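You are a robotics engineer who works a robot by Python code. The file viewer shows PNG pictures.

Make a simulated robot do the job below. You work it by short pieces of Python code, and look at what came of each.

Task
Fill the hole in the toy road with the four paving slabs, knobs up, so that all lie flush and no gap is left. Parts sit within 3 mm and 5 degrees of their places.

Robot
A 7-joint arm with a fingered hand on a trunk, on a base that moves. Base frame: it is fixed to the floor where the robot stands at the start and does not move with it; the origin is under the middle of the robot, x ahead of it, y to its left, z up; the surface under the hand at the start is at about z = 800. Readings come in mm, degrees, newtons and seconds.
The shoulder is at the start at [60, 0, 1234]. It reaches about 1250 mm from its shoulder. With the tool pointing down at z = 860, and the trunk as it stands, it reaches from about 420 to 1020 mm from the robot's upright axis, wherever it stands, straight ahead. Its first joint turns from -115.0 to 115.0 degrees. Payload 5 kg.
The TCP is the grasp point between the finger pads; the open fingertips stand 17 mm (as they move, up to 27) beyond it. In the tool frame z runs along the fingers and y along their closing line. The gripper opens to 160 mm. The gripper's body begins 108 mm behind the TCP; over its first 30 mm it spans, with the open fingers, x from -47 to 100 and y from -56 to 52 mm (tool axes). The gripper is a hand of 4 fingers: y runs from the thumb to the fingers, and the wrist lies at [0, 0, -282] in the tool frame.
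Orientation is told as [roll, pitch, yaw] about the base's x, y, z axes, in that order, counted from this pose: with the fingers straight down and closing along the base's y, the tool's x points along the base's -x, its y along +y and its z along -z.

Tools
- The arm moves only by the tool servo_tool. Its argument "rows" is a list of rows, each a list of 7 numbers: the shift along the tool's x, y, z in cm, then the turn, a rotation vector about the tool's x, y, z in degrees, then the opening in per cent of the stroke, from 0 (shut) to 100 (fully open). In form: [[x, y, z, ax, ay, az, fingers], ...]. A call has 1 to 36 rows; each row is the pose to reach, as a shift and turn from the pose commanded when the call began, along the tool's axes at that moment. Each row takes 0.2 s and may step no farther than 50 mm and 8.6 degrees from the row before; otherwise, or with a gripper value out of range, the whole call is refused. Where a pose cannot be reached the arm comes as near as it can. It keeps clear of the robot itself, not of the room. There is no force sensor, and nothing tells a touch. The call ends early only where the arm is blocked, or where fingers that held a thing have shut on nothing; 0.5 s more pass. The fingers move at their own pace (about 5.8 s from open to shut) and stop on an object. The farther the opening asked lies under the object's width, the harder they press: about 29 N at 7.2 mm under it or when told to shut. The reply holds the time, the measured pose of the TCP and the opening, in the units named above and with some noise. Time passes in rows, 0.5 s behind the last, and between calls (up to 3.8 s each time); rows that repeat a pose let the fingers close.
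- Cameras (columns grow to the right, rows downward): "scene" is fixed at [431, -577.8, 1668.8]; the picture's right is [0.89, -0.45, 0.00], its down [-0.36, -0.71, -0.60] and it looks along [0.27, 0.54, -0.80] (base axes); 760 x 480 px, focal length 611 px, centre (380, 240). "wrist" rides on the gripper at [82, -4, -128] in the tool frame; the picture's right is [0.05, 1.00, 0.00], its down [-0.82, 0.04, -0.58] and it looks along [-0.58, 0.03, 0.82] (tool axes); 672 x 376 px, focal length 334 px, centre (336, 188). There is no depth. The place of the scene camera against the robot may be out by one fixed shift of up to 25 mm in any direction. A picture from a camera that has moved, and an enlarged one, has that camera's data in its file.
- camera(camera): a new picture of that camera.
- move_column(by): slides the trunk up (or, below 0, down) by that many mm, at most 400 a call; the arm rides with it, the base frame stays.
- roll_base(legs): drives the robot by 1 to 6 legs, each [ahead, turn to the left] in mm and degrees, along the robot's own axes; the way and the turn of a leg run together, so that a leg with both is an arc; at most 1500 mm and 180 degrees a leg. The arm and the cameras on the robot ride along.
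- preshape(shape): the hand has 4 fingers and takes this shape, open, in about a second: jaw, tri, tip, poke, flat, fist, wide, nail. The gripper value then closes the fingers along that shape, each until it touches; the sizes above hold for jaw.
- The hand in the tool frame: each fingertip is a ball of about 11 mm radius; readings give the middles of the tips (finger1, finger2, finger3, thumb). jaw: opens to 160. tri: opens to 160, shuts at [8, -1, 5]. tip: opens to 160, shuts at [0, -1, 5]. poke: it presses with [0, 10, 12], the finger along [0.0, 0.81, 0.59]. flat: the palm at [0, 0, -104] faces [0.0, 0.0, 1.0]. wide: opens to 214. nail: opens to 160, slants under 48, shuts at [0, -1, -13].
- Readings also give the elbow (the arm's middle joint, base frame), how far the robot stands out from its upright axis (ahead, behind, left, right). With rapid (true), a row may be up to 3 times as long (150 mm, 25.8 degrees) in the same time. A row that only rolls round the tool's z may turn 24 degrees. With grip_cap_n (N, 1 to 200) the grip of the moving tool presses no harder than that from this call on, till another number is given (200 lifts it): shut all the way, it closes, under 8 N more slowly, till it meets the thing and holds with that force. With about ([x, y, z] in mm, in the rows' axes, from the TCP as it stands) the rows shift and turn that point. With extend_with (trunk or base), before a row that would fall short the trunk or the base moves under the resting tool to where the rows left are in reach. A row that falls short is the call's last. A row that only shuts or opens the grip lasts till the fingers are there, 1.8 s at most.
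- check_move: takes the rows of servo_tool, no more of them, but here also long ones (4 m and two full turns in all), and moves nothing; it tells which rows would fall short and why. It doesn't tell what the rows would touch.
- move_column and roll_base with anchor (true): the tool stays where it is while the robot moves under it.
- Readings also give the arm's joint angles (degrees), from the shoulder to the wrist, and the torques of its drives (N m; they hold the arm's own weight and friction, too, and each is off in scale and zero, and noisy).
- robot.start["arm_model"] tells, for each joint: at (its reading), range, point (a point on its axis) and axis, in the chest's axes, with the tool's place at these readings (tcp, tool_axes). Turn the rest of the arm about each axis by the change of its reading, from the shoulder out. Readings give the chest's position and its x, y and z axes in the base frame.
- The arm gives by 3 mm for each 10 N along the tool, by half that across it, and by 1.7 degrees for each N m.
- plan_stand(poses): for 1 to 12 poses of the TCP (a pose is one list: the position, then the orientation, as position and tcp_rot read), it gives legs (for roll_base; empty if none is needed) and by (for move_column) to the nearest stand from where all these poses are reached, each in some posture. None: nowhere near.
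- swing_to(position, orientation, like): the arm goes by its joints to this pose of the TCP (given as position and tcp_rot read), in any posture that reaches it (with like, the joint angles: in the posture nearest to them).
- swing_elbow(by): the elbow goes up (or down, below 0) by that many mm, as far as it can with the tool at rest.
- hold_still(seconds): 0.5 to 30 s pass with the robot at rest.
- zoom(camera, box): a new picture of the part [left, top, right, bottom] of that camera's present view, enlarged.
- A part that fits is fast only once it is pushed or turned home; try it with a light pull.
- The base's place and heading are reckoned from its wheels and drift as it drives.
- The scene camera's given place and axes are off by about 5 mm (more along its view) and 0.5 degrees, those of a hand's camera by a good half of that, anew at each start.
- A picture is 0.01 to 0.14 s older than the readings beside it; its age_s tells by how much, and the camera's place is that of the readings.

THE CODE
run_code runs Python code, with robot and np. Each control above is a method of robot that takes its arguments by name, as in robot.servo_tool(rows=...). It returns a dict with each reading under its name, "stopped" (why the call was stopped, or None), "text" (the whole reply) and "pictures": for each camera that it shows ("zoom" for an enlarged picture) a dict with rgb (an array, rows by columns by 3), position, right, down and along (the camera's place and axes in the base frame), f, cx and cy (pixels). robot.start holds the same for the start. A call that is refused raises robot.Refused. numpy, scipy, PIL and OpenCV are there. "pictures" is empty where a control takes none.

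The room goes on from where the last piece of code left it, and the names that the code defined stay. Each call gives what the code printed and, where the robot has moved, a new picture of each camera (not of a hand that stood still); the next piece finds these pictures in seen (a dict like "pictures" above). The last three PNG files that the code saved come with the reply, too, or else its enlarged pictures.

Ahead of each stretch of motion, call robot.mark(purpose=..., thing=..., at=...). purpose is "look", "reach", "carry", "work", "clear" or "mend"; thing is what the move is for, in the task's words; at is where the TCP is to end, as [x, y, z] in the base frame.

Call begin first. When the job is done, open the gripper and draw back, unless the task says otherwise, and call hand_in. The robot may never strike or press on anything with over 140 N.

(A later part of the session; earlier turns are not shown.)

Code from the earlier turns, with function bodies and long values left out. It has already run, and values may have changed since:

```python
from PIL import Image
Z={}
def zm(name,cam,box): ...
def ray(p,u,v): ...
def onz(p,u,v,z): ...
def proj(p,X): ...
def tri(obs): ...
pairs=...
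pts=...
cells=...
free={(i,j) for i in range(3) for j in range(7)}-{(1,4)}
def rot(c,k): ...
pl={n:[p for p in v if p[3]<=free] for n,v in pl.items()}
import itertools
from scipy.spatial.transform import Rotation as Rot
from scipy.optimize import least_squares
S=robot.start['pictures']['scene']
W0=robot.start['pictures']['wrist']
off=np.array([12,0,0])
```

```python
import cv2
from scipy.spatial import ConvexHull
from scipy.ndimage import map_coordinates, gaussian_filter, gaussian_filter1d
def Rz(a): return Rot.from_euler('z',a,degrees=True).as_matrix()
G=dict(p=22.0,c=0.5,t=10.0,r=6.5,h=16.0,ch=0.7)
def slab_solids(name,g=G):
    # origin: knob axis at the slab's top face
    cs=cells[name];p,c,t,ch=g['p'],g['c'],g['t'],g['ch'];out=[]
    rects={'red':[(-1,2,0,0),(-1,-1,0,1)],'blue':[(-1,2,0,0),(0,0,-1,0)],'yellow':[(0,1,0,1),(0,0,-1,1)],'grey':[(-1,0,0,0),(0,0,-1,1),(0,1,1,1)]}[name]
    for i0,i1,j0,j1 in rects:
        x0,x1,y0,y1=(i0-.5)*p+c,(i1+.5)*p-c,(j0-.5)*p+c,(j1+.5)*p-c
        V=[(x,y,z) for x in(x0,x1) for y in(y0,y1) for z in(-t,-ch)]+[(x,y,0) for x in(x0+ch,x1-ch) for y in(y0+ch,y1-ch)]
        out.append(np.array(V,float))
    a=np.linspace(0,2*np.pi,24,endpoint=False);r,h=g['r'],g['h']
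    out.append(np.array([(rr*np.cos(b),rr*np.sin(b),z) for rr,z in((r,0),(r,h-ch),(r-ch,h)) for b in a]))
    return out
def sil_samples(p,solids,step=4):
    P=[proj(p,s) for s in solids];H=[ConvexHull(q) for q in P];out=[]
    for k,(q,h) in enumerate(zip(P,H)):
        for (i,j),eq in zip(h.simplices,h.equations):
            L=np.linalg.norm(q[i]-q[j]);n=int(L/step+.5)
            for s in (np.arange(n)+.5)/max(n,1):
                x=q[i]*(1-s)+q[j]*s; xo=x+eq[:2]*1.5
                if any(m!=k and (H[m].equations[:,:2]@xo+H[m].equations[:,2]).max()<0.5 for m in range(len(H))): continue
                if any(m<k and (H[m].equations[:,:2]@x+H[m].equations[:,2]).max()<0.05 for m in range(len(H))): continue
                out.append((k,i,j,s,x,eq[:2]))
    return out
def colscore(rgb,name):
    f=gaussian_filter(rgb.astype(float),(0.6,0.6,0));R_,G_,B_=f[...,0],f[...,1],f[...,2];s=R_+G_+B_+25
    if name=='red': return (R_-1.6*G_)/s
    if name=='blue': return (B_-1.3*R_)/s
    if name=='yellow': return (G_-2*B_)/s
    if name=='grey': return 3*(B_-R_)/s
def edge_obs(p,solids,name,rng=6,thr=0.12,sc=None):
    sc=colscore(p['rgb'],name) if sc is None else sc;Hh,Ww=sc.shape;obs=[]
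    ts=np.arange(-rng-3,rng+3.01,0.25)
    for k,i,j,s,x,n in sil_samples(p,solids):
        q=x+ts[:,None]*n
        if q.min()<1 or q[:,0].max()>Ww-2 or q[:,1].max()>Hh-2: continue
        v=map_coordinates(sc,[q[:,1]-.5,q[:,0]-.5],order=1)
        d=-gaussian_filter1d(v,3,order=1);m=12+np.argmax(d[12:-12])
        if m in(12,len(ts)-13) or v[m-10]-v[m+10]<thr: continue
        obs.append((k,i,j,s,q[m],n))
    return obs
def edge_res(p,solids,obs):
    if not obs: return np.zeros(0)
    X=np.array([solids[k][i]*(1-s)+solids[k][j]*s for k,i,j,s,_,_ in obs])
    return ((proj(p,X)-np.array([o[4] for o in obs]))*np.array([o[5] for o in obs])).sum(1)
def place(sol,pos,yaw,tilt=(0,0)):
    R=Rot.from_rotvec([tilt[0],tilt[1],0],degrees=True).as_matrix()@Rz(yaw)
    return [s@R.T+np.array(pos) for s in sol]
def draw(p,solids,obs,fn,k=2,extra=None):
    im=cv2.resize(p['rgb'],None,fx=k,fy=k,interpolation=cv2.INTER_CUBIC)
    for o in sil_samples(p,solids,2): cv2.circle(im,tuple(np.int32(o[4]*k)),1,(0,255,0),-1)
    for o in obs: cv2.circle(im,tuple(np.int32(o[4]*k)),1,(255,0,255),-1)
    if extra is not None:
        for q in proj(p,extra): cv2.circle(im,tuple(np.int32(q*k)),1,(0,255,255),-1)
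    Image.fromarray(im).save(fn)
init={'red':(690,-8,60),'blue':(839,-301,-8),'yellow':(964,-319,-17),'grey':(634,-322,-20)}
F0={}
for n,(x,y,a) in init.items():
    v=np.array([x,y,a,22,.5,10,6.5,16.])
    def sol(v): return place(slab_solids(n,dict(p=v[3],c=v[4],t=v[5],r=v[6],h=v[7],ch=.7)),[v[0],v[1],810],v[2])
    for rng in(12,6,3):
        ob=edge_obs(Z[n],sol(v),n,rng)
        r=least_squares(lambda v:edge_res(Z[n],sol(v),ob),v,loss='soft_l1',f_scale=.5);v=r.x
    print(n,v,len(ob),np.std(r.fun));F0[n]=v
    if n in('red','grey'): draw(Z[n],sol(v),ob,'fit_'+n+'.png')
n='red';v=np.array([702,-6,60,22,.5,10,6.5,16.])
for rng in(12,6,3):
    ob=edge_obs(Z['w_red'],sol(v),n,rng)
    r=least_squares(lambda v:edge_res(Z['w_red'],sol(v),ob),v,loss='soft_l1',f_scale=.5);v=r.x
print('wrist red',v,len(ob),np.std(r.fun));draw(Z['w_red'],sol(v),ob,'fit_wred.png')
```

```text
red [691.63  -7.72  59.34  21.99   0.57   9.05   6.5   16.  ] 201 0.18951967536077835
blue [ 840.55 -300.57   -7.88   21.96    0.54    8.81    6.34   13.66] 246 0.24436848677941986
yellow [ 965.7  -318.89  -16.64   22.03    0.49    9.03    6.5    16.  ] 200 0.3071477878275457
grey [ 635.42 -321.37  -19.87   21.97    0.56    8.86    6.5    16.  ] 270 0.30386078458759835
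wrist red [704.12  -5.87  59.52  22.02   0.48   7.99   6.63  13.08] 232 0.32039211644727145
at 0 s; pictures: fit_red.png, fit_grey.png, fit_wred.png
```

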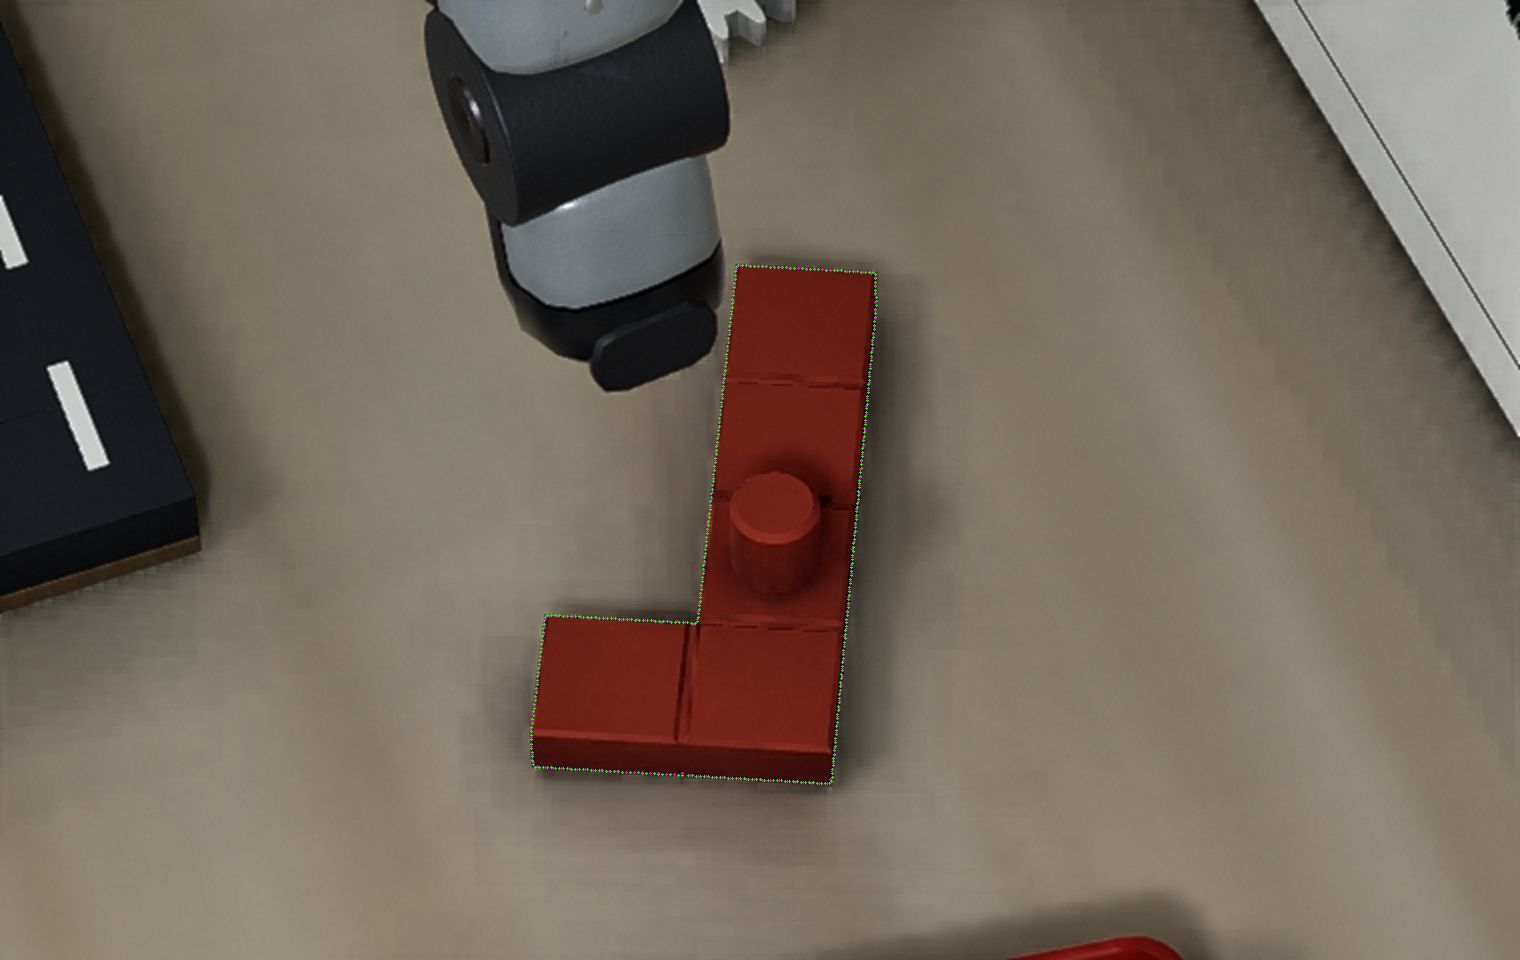

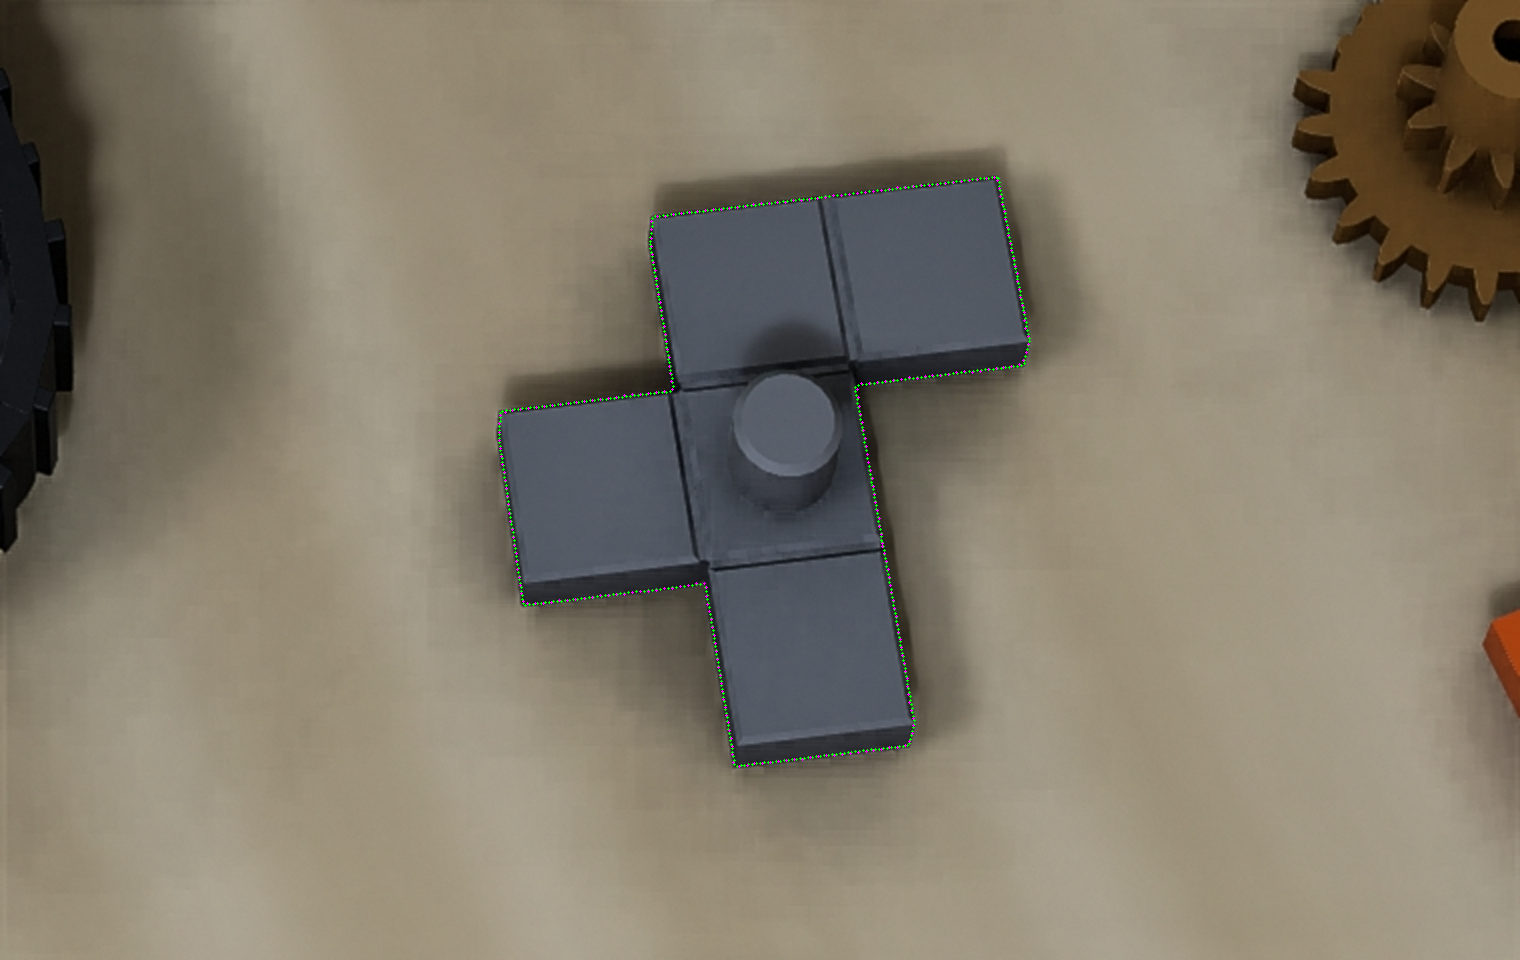

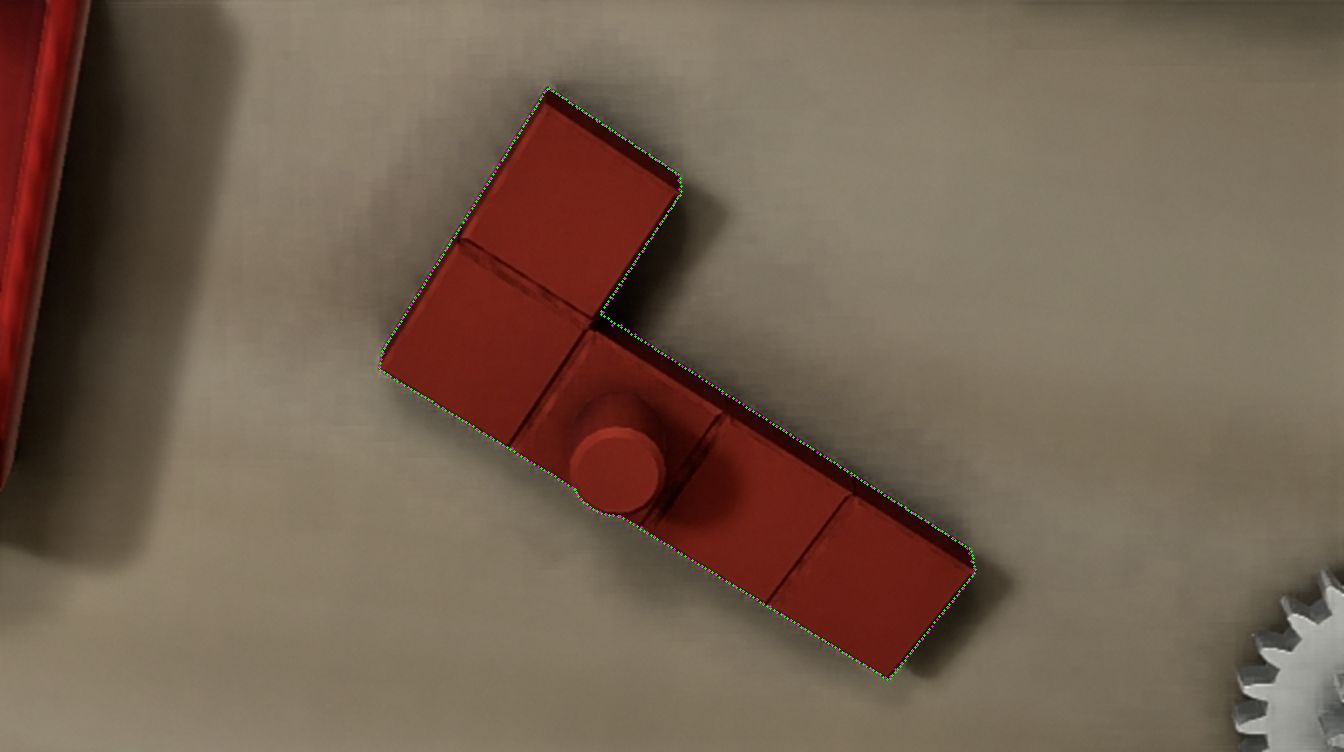

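```python
for n,q in {'red':(387,254),'blue':(353,195.5),'yellow':(380,220),'grey':(393,212)}.items():
    o,d=ray(Z[n],*q);v=F0[n]
    s=(v[:2]-o[:2])@d[:2]/(d[:2]@d[:2]);X=o+s*d;print(n,X[2]-810,X[:2]-v[:2])
def dashes(p,amin=30):
    g=p['rgb'].astype(float).mean(2);out=[]
    m=(g>105).astype(np.uint8)
    n,lab,st,ce=cv2.connectedComponentsWithStats(m)
    for i in range(1,n):
        x,y,w,h,a=st[i]
        if a<amin or a>30000 or x<3 or y<3 or x+w>g.shape[1]-3 or y+h>g.shape[0]-3: continue
        mi=(lab==i).astype(np.uint8);d2=cv2.dilate(mi,np.ones((5,5)));ring=cv2.dilate(mi,np.ones((9,9)))-d2
        if np.percentile(g[ring>0],90)>70: continue
        bg=np.median(g[ring>0]);fg=np.median(g[mi>0])
        if fg<125: continue
        wgt=np.clip((g-bg)/(fg-bg),0,1)*d2;yy,xx=np.indices(g.shape)
        out.append(((wgt*xx).sum()/wgt.sum()+.5,(wgt*yy).sum()/wgt.sum()+.5,wgt.sum()))
    return np.array(out)
for k in('road','road1','road2','w_road'):
    D=dashes(Z[k]);print(k);print(np.array([[*onz(Z[k],u,v,813),u,v,a] for u,v,a in D]))
for k in('road1','road2'):
    im=(np.clip(Z[k]['rgb']/255.,0,1)**0.5*255).astype(np.uint8)
    Image.fromarray(cv2.resize(im,None,fx=2,fy=2,interpolation=cv2.INTER_CUBIC)).save(k+'_big.png')
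```

```text
red 12.541656602535681 [-0.07  0.03]
blue 12.407841258014173 [-0.07  0.1 ]
yellow 12.088101316471807 [-0.02  0.05]
grey 12.061060203839475 [-0.15  0.12]
road
[[625.8  219.83 813.   409.48  81.51 198.47]
 [536.96 228.28 813.   239.5  128.43 204.85]
 [622.06 179.82 813.   431.34 135.8  210.87]
 [533.21 188.27 813.   258.33 184.62 220.61]
 [618.32 139.76 813.   454.14 192.35 221.47]
 [529.43 148.16 813.   277.92 243.28 236.62]
 [614.55  99.72 813.   477.81 251.22 237.3 ]
 [525.74 108.15 813.   298.45 304.19 246.14]
 [610.81  59.67 813.   502.54 312.56 250.1 ]
 [522.    68.09 813.   319.8  367.83 260.45]]
road1
[[625.84 219.86 813.   466.7  132.73 491.67]
 [536.98 228.33 813.   191.16 208.73 513.78]
 [622.08 179.86 813.   502.07 220.71 526.1 ]
 [533.23 188.29 813.   221.69 299.87 548.44]
 [618.32 139.76 813.   539.02 312.46 557.97]
 [529.48 148.21 813.   253.51 394.83 584.55]
 [614.58  99.71 813.   577.46 407.86 589.03]]
road2
[[529.48 148.2  813.   193.73  95.65 584.21]
 [614.56  99.72 813.   517.6  108.66 590.35]
 [525.73 108.14 813.   226.85 194.55 618.1 ]
 [610.82  59.67 813.   557.67 208.1  627.01]
 [522.    68.11 813.   261.44 297.61 656.34]]
w_road
[[623.02  60.41 813.    90.21  99.59 486.34]
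 [626.61 100.33 813.   190.21 115.16 470.41]
 [630.19 140.3  813.   288.31 130.38 457.95]
 [633.79 180.27 813.   384.44 145.33 444.93]
 [637.37 220.26 813.   478.74 159.96 431.49]]
at 0 s; pictures: road1_big.png, road2_big.png
```

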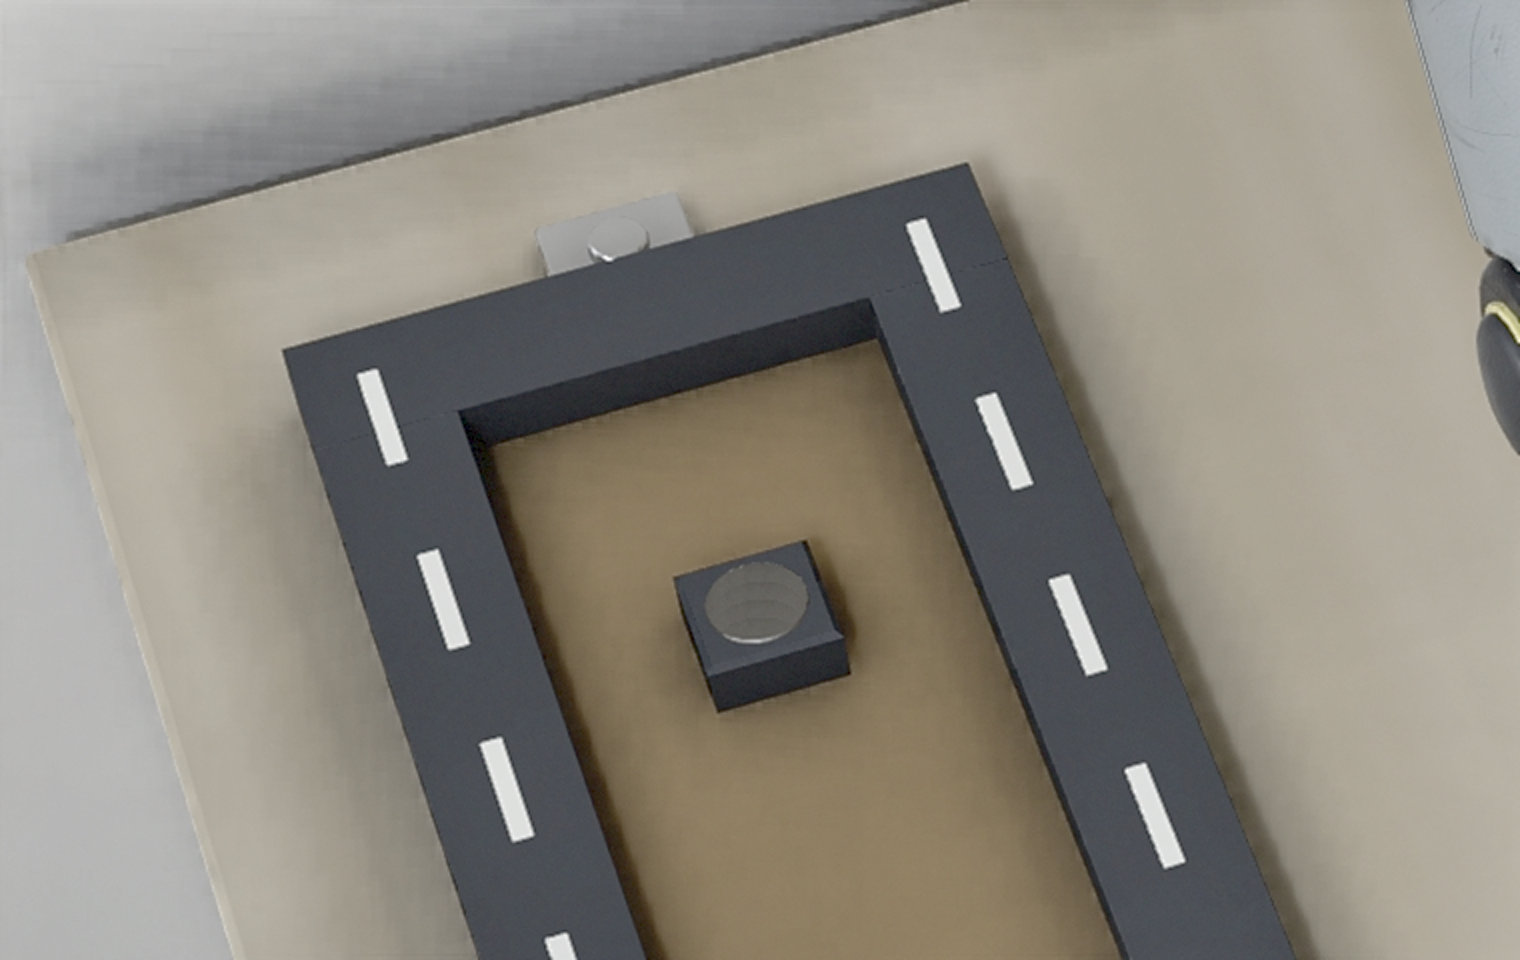

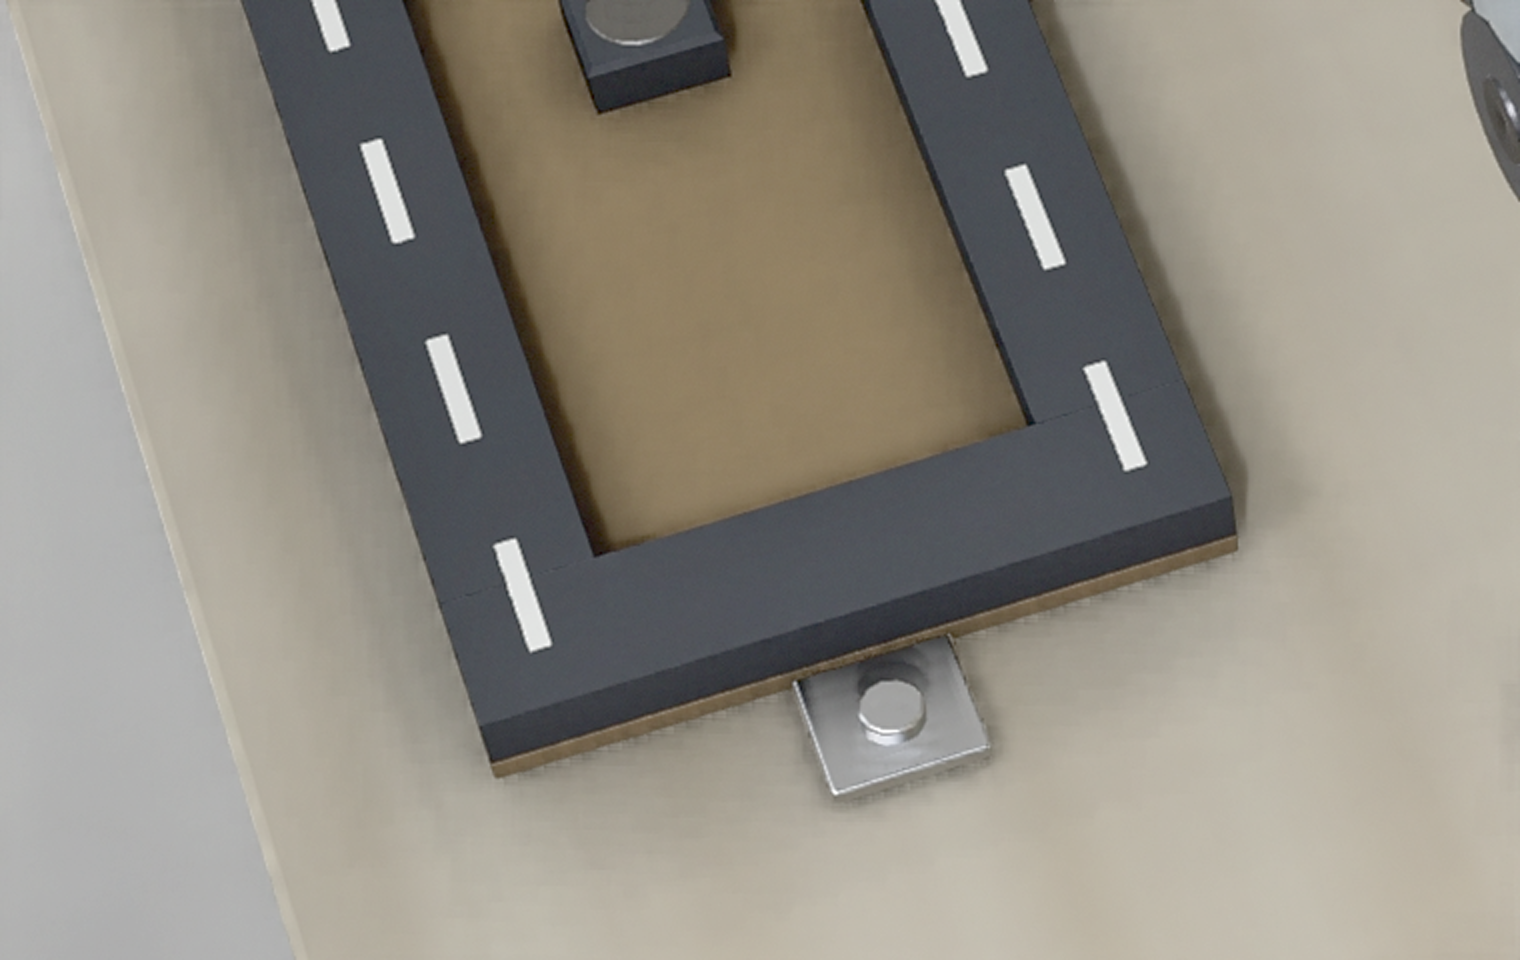

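```python
R0=np.diag([-1.,1,-1])
def Rof(rpy): return Rot.from_euler('xyz',rpy,degrees=True).as_matrix()@R0
def rpyof(R): return Rot.from_matrix(R@R0).as_euler('xyz',degrees=True)
for i in range(4):
    r=robot.camera(camera='wrist');print(r.keys() if i==0 else '',r['text'][:300]);p=r['pictures']['wrist'];print(p['position'],list(p['along']))
def row(P0,Ra,P,Rb,g):
    return [*(Ra.T@(np.array(P)-P0)/10),*Rot.from_matrix(Ra.T@Rb).as_rotvec(degrees=True),g]
P0=np.array(robot.start['position']);Ra=Rof(robot.start['tcp_rot'])
print(robot.check_move(rows=[[float(x) for x in row(P0,Ra,P,Rof([3,0,y]),20)] for P,y in[([700,-320,900],-17),([978,-318,880],-17),([978,-318,826],-17)]])['text'])
```

```text
dict_keys(['stopped', 'text', 'taken', 'pictures']) taken
[ 557.2  -10.8 1156.9] [np.float64(0.5772), np.float64(0.0306), np.float64(-0.8161)]
 taken
[ 557.2  -10.8 1156.9] [np.float64(0.5772), np.float64(0.0306), np.float64(-0.8161)]
 taken
[ 557.2  -10.8 1156.9] [np.float64(0.5772), np.float64(0.0306), np.float64(-0.8161)]
 taken
[ 557.2  -10.8 1156.9] [np.float64(0.5772), np.float64(0.0306), np.float64(-0.8161)]
would fall short: row 2, 3 (row 2: the arm is stretched; short by 11.0 mm and 0.0 degrees; no clear posture reaches the last pose from here; it does with the base 100.0 mm ahead and 0.0 to the left; it does with the tool turned by [-9.0, -29.0, -2.0] degrees about the base axes; with extend_with the robot looks for a place from which the rows are in reach)
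fingertips at the last pose, as now bent (base frame): [[976.0, -222.0, 822.0], [1004.0, -231.0, 823.0], [1033.0, -240.0, 823.0], [951.0, -405.0, 815.0]]
at 0 s; pictures: scene, wrist
```

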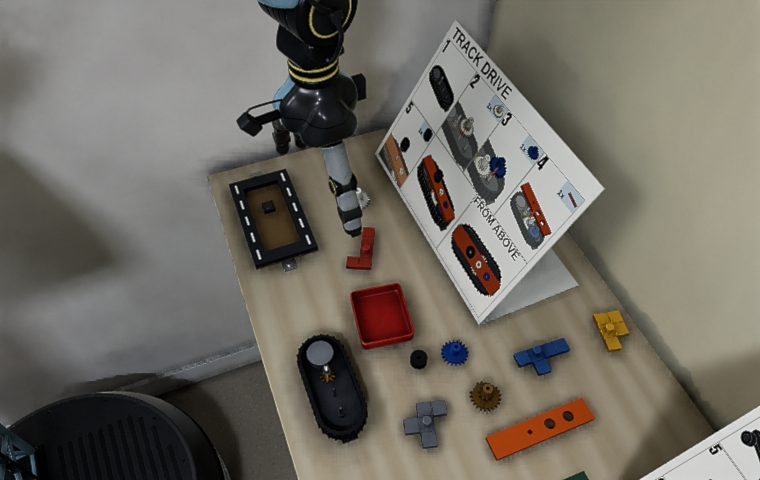

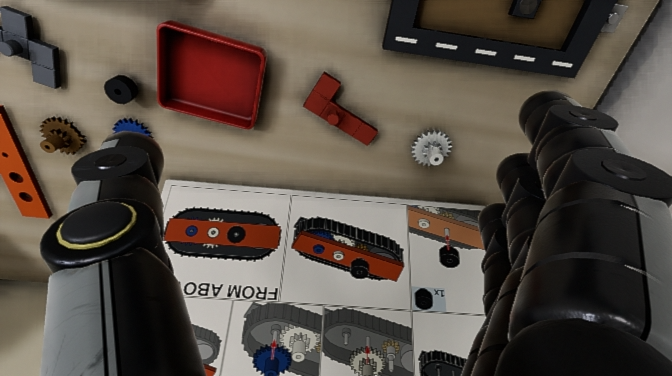

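```python
LOG=[]
def rep(r):
    global last
    last=r;LOG.append(r)
    print('stop',r['stopped'],'t',r['clock'],'pos',r['position'],'rot',r['tcp_rot'],'w',r['grip_width'],'\n tips',np.array(r['fingertips']).tolist(),'\n q',r['joint angles'],'tq',r['joint torques'],'chest',r['chest position'])
    return r
def servo(poses,**kw):
    # poses: list of (P,R,width mm), in the commanded frame
    global cP,cR,cG
    rows=[[float(x) for x in row(cP,cR,P,R,np.clip(g/1.6,0,100))] for P,R,g in poses]
    r=robot.servo_tool(rows=rows,**kw)
    cP,cR,cG=np.array(poses[-1][0],float),poses[-1][1],poses[-1][2]
    rep(r);print(' cmd',cP,rpyof(cR))
    if r['stopped']: print(r['text'])
    return r
def ease(s): s=np.clip(s,0,1);return s*s*(3-2*s)
def line(P,rpy,g,n,Pa=None,ra=None,ga=None):
    Pa=cP if Pa is None else np.array(Pa,float);ra=rpyof(cR) if ra is None else np.array(ra,float);ga=cG if ga is None else ga
    return [(Pa+(np.array(P)-Pa)*ease(k/n),Rof(ra+(np.array(rpy)-ra)*ease(k/n)),g) for k in range(1,n+1)]
robot.mark(purpose='reach',thing='red paving slab',at=[704,-6,826])
r=rep(robot.roll_base(legs=[[70,0]]));print(r['robot x, y, heading'])
V={}
V['roll']=dict(r=r,w=[robot.zoom(camera='wrist',box=b)['pictures']['zoom'] for b in([250,0,420,95],)])
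cP=np.array(r['position'],float);cR=Rof(r['tcp_rot']);cG=160
if not r['stopped']:
    servo(line([704,-6,885],[3,0,59.5],32,22))
```

```text
stop stopped in leg 1: the robot was blocked (the scanner: something stands in the base's way); the commanded pose is now the measured one t 3.3 pos [681.1, -5.9, 1027.8] rot [-0.1, 0.1, 0.0] w 159.9 
 tips [[30.0, 90.0, 7.0], [-0.2, 89.4, 7.0], [-30.1, 90.5, 6.5], [0.0, -92.2, 4.4]] 
 q [18.4, 29.4, 21.9, 115.9, -17.3, 37.7, -75.3] tq [-2.75, -31.57, 0.97, -9.88, 0.21, 0.4, -0.21] chest [42.0, 0.4, 1233.4]
[43.8, -0.3, 0.1]
at 3 s; pictures: scene, wrist, 029_zoom.png
```

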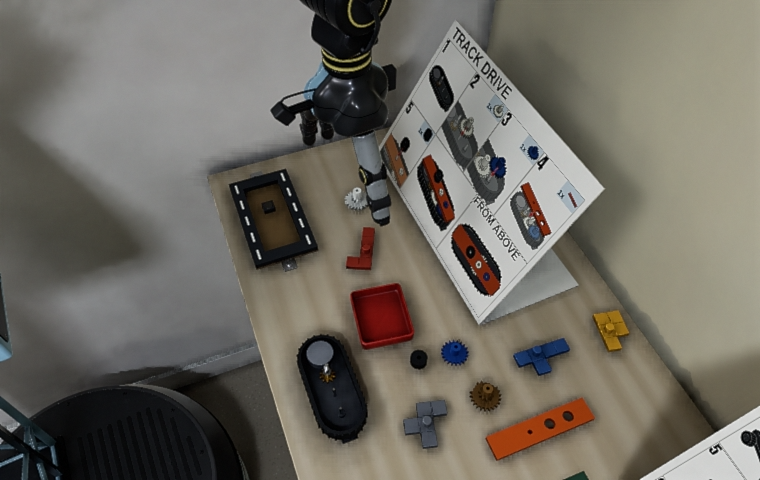

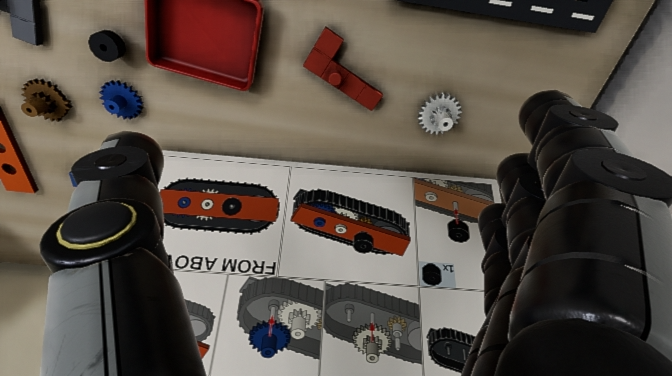

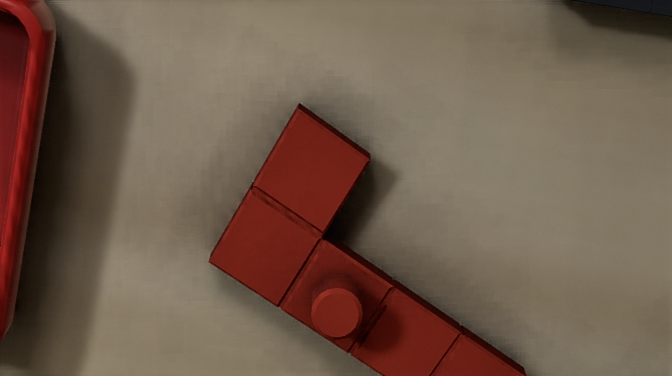

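```python
print({k:v for k,v in seen['wrist'].items() if k!='rgb'})
print({k:v for k,v in V['roll']['w'][0].items() if k!='rgb'})
print(last['pictures'].keys(), last['text'])
print(robot.check_move(rows=[[float(x) for x in row(cP,cR,P,Rof([3,0,y]),20)] for P,y in[([700,-320,900],-17),([978,-318,880],-17),([978,-318,826],-17)]])['text'])
print(robot.check_move(rows=[[float(x) for x in row(cP,cR,P,Rof([3,0,y]),20)] for P,y in[([700,-320,900],-17),([990,-322,880],-17),([1010,-328,826],-17)]])['text'])
print(robot.check_move(rows=[[float(x) for x in row(cP,cR,P,Rof([3,0,y]),20)] for P,y in[([704,-6,885],59.5),([704,-6,826],59.5),([704,-6,870],59.5),([630,90,870],-20),([568,190,860],-95.4),([568,190,829],-95.4)]])['text'])
```

```text
{'position': array([ 600.6,   -9.7, 1157. ]), 'right': array([-0.05,  1.  ,  0.  ]), 'down': array([0.82, 0.04, 0.58]), 'along': array([ 0.58,  0.03, -0.82]), 'f': 334.0, 'cx': 336.0, 'cy': 188.0, 'age_s': 0.133}
{'position': array([ 600.6,   -9.7, 1157. ]), 'right': array([-0.05,  1.  ,  0.  ]), 'down': array([0.82, 0.04, 0.58]), 'along': array([ 0.58,  0.03, -0.82]), 'f': 1320.1, 'cx': 340.0, 'cy': 743.2, 'age_s': 0.133}
dict_keys([]) clock: 3.3
position: [681.1, -5.9, 1027.8]
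tcp_rot: [-0.1, 0.1, 0.0]
grip_width: 159.9
shape: jaw
fingertips: [[30.0, 90.0, 7.0], [-0.2, 89.4, 7.0], [-30.1, 90.5, 6.5], [0.0, -92.2, 4.4]]
joint angles: [18.4, 29.4, 21.9, 115.9, -17.3, 37.7, -75.3]
joint torques: [-2.75, -31.57, 0.97, -9.88, 0.21, 0.4, -0.21]
elbow: [371.1, -75.8, 1651.5]
trunk travel left (down, up): [-589.0, 401.0]
robot x, y, heading: [43.8, -0.3, 0.1]
stands out: [702.0, 310.0, 350.0, 350.0]
chest position: [42.0, 0.4, 1233.4]
chest axes: [[1.0, -0.0003, -0.0001], [0.0003, 1.0, 0.0], [0.0001, 0.0, 1.0]]
stopped in leg 1: the robot was blocked (the scanner: something stands in the base's way); the commanded pose is now the measured one
every row is in reach
fingertips at the last pose, as now bent (base frame): [[976.0, -222.0, 824.0], [1005.0, -231.0, 824.0], [1033.0, -240.0, 824.0], [951.0, -405.0, 817.0]]
would fall short: row 3 (row 3: the arm is stretched; short by 20.0 mm and 0.0 degrees; no clear posture reaches the last pose from here; it does with the base 100.0 mm ahead and 0.0 to the left; it does with the tool turned by [14.0, -26.0, -1.0] degrees about the base axes; with extend_with the robot looks for a place from which the rows are in reach)
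fingertips at the last pose, as now bent (base frame): [[1008.0, -232.0, 824.0], [1037.0, -241.0, 824.0], [1065.0, -250.0, 824.0], [983.0, -415.0, 817.0]]
every row is in reach
fingertips at the last pose, as now bent (base frame): [[661.0, 212.0, 828.0], [658.0, 182.0, 828.0], [655.0, 153.0, 828.0], [477.0, 200.0, 821.0]]
at 3 s; pictures: scene, wrist
```

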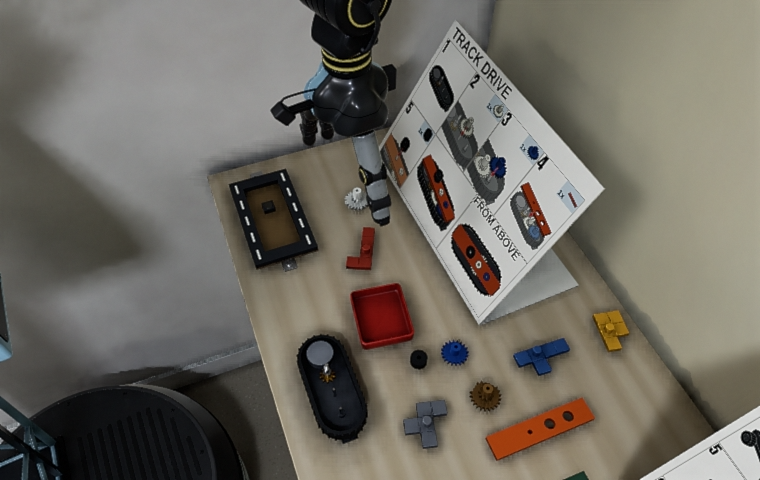

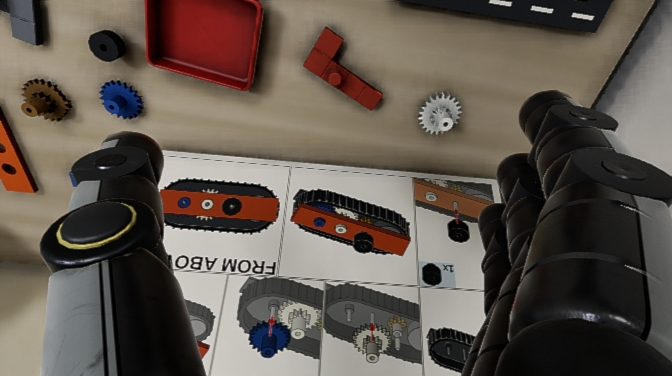

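```python
def camR(p):
    M=np.array([p['right'],p['down'],p['along']]).T;u,s,vt=np.linalg.svd(M);return u@vt
Rct=Rof([-0.07,0.07,0]).T@camR(W0);tct=np.array([82,-4.3,-128.])
def tool(p):
    R=camR(p)@Rct.T;return np.array(p['position'])-R@tct,R
cP,cR=tool(seen['wrist']);print(cP,rpyof(cR))
r=servo(line([704,-6,885],[3,0,59.5],32,22))
P,R=tool(r['pictures']['wrist']);print(P,rpyof(R))
```

```text
[ 682.4    -5.57 1028.86] [-0.06  0.09 -0.03]
stop None t 8.2 pos [702.6, -4.9, 884.1] rot [3.0, 0.0, 59.4] w 31.0 
 tips [[29.2, 26.6, 6.3], [0.6, 26.9, 6.0], [-30.0, 26.0, 6.3], [-0.2, -27.6, 3.9]] 
 q [24.4, 48.3, 29.5, 111.0, -38.5, 33.6, -118.6] tq [-3.18, -37.33, 3.19, -6.43, 0.11, 0.37, -0.1] chest [41.9, 0.5, 1233.4]
 cmd [704.  -6. 885.] [ 3.   0.  59.5]
Traceback (most recent call last):
  File "code13", line 9, in <module>
    P,R=tool(r['pictures']['wrist']);print(P,rpyof(R))
             ~~~~~~~~~~~~~^^^^^^^^^
KeyError: 'wrist'
at 8 s; pictures: scene, wrist
```

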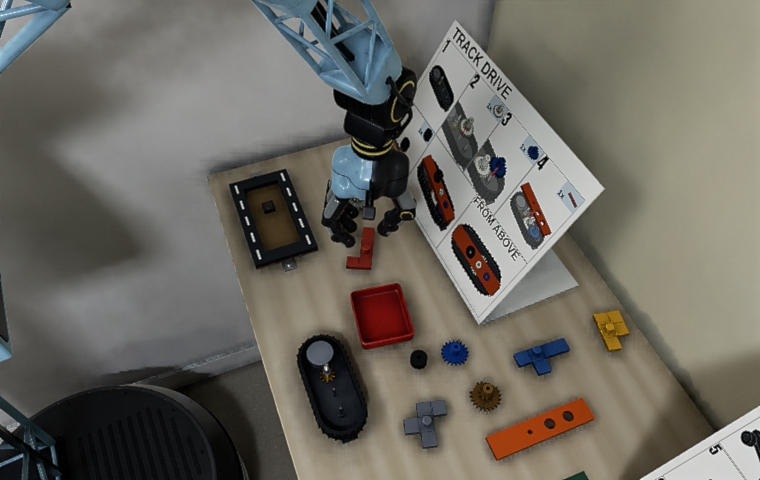

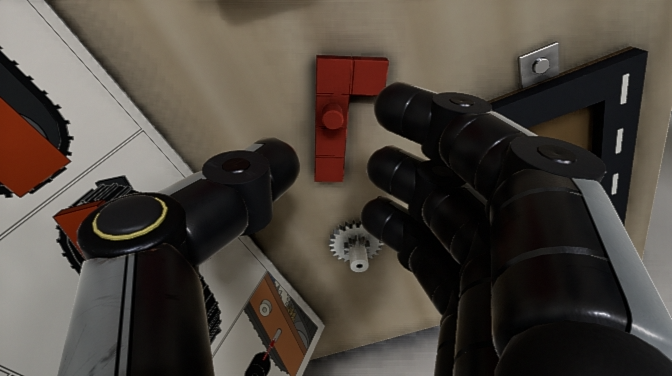

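```python
P,R=tool(seen['wrist']);print(P,rpyof(R))
def zq(name,cam,box,save=True,gamma=1,k=1):
    p=robot.zoom(camera=cam,box=[float(b) for b in box])['pictures']['zoom'];p['cam']=cam;p['tips']=np.array(last['fingertips']);Z[name]=p
    if save:
        im=((p['rgb']/255.)**gamma*255).astype(np.uint8)
        Image.fromarray(cv2.resize(im,None,fx=k,fy=k,interpolation=cv2.INTER_CUBIC)).save(name+'.png')
    return p
zq('a_red','wrist',[230,40,470,195],False)
zq('a_road','wrist',[470,35,672,225],False)
zq('a_tips','wrist',[200,70,480,250],False)
zq('a_s','scene',[305,195,432,275],False)
def drawtips(p,P,R,fn,k=2,gamma=.5):
    im=cv2.resize(((p['rgb']/255.)**gamma*255).astype(np.uint8),None,fx=k,fy=k,interpolation=cv2.INTER_CUBIC)
    for t in p['tips']:
        X=P+R@t;d=X-p['position'];d/=np.linalg.norm(d);a=np.cross(d,[0,1,0.1]);a/=np.linalg.norm(a);b=np.cross(d,a)
        th=np.linspace(0,6.283,80)
        for q in proj(p,X+11*(np.cos(th)[:,None]*a+np.sin(th)[:,None]*b)): cv2.circle(im,tuple(np.int32(q*k)),1,(0,255,0),-1)
    Image.fromarray(im).save(fn)
drawtips(Z['a_tips'],P,R,'a_tips.png');drawtips(Z['a_s'],P-[12,0,0],R,'a_s.png')
print(dashes(Z['a_road']))
```

```text
[703.5   -5.83 884.81] [ 2.77 -0.04 59.37]
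[[578.34 106.62 617.8 ]
 [263.12 139.27  51.76]
 [356.89 176.02 836.83]
 [567.72 209.52 462.67]
 [558.94 294.75 357.24]]
at 8 s; pictures: a_tips.png, a_s.png
```

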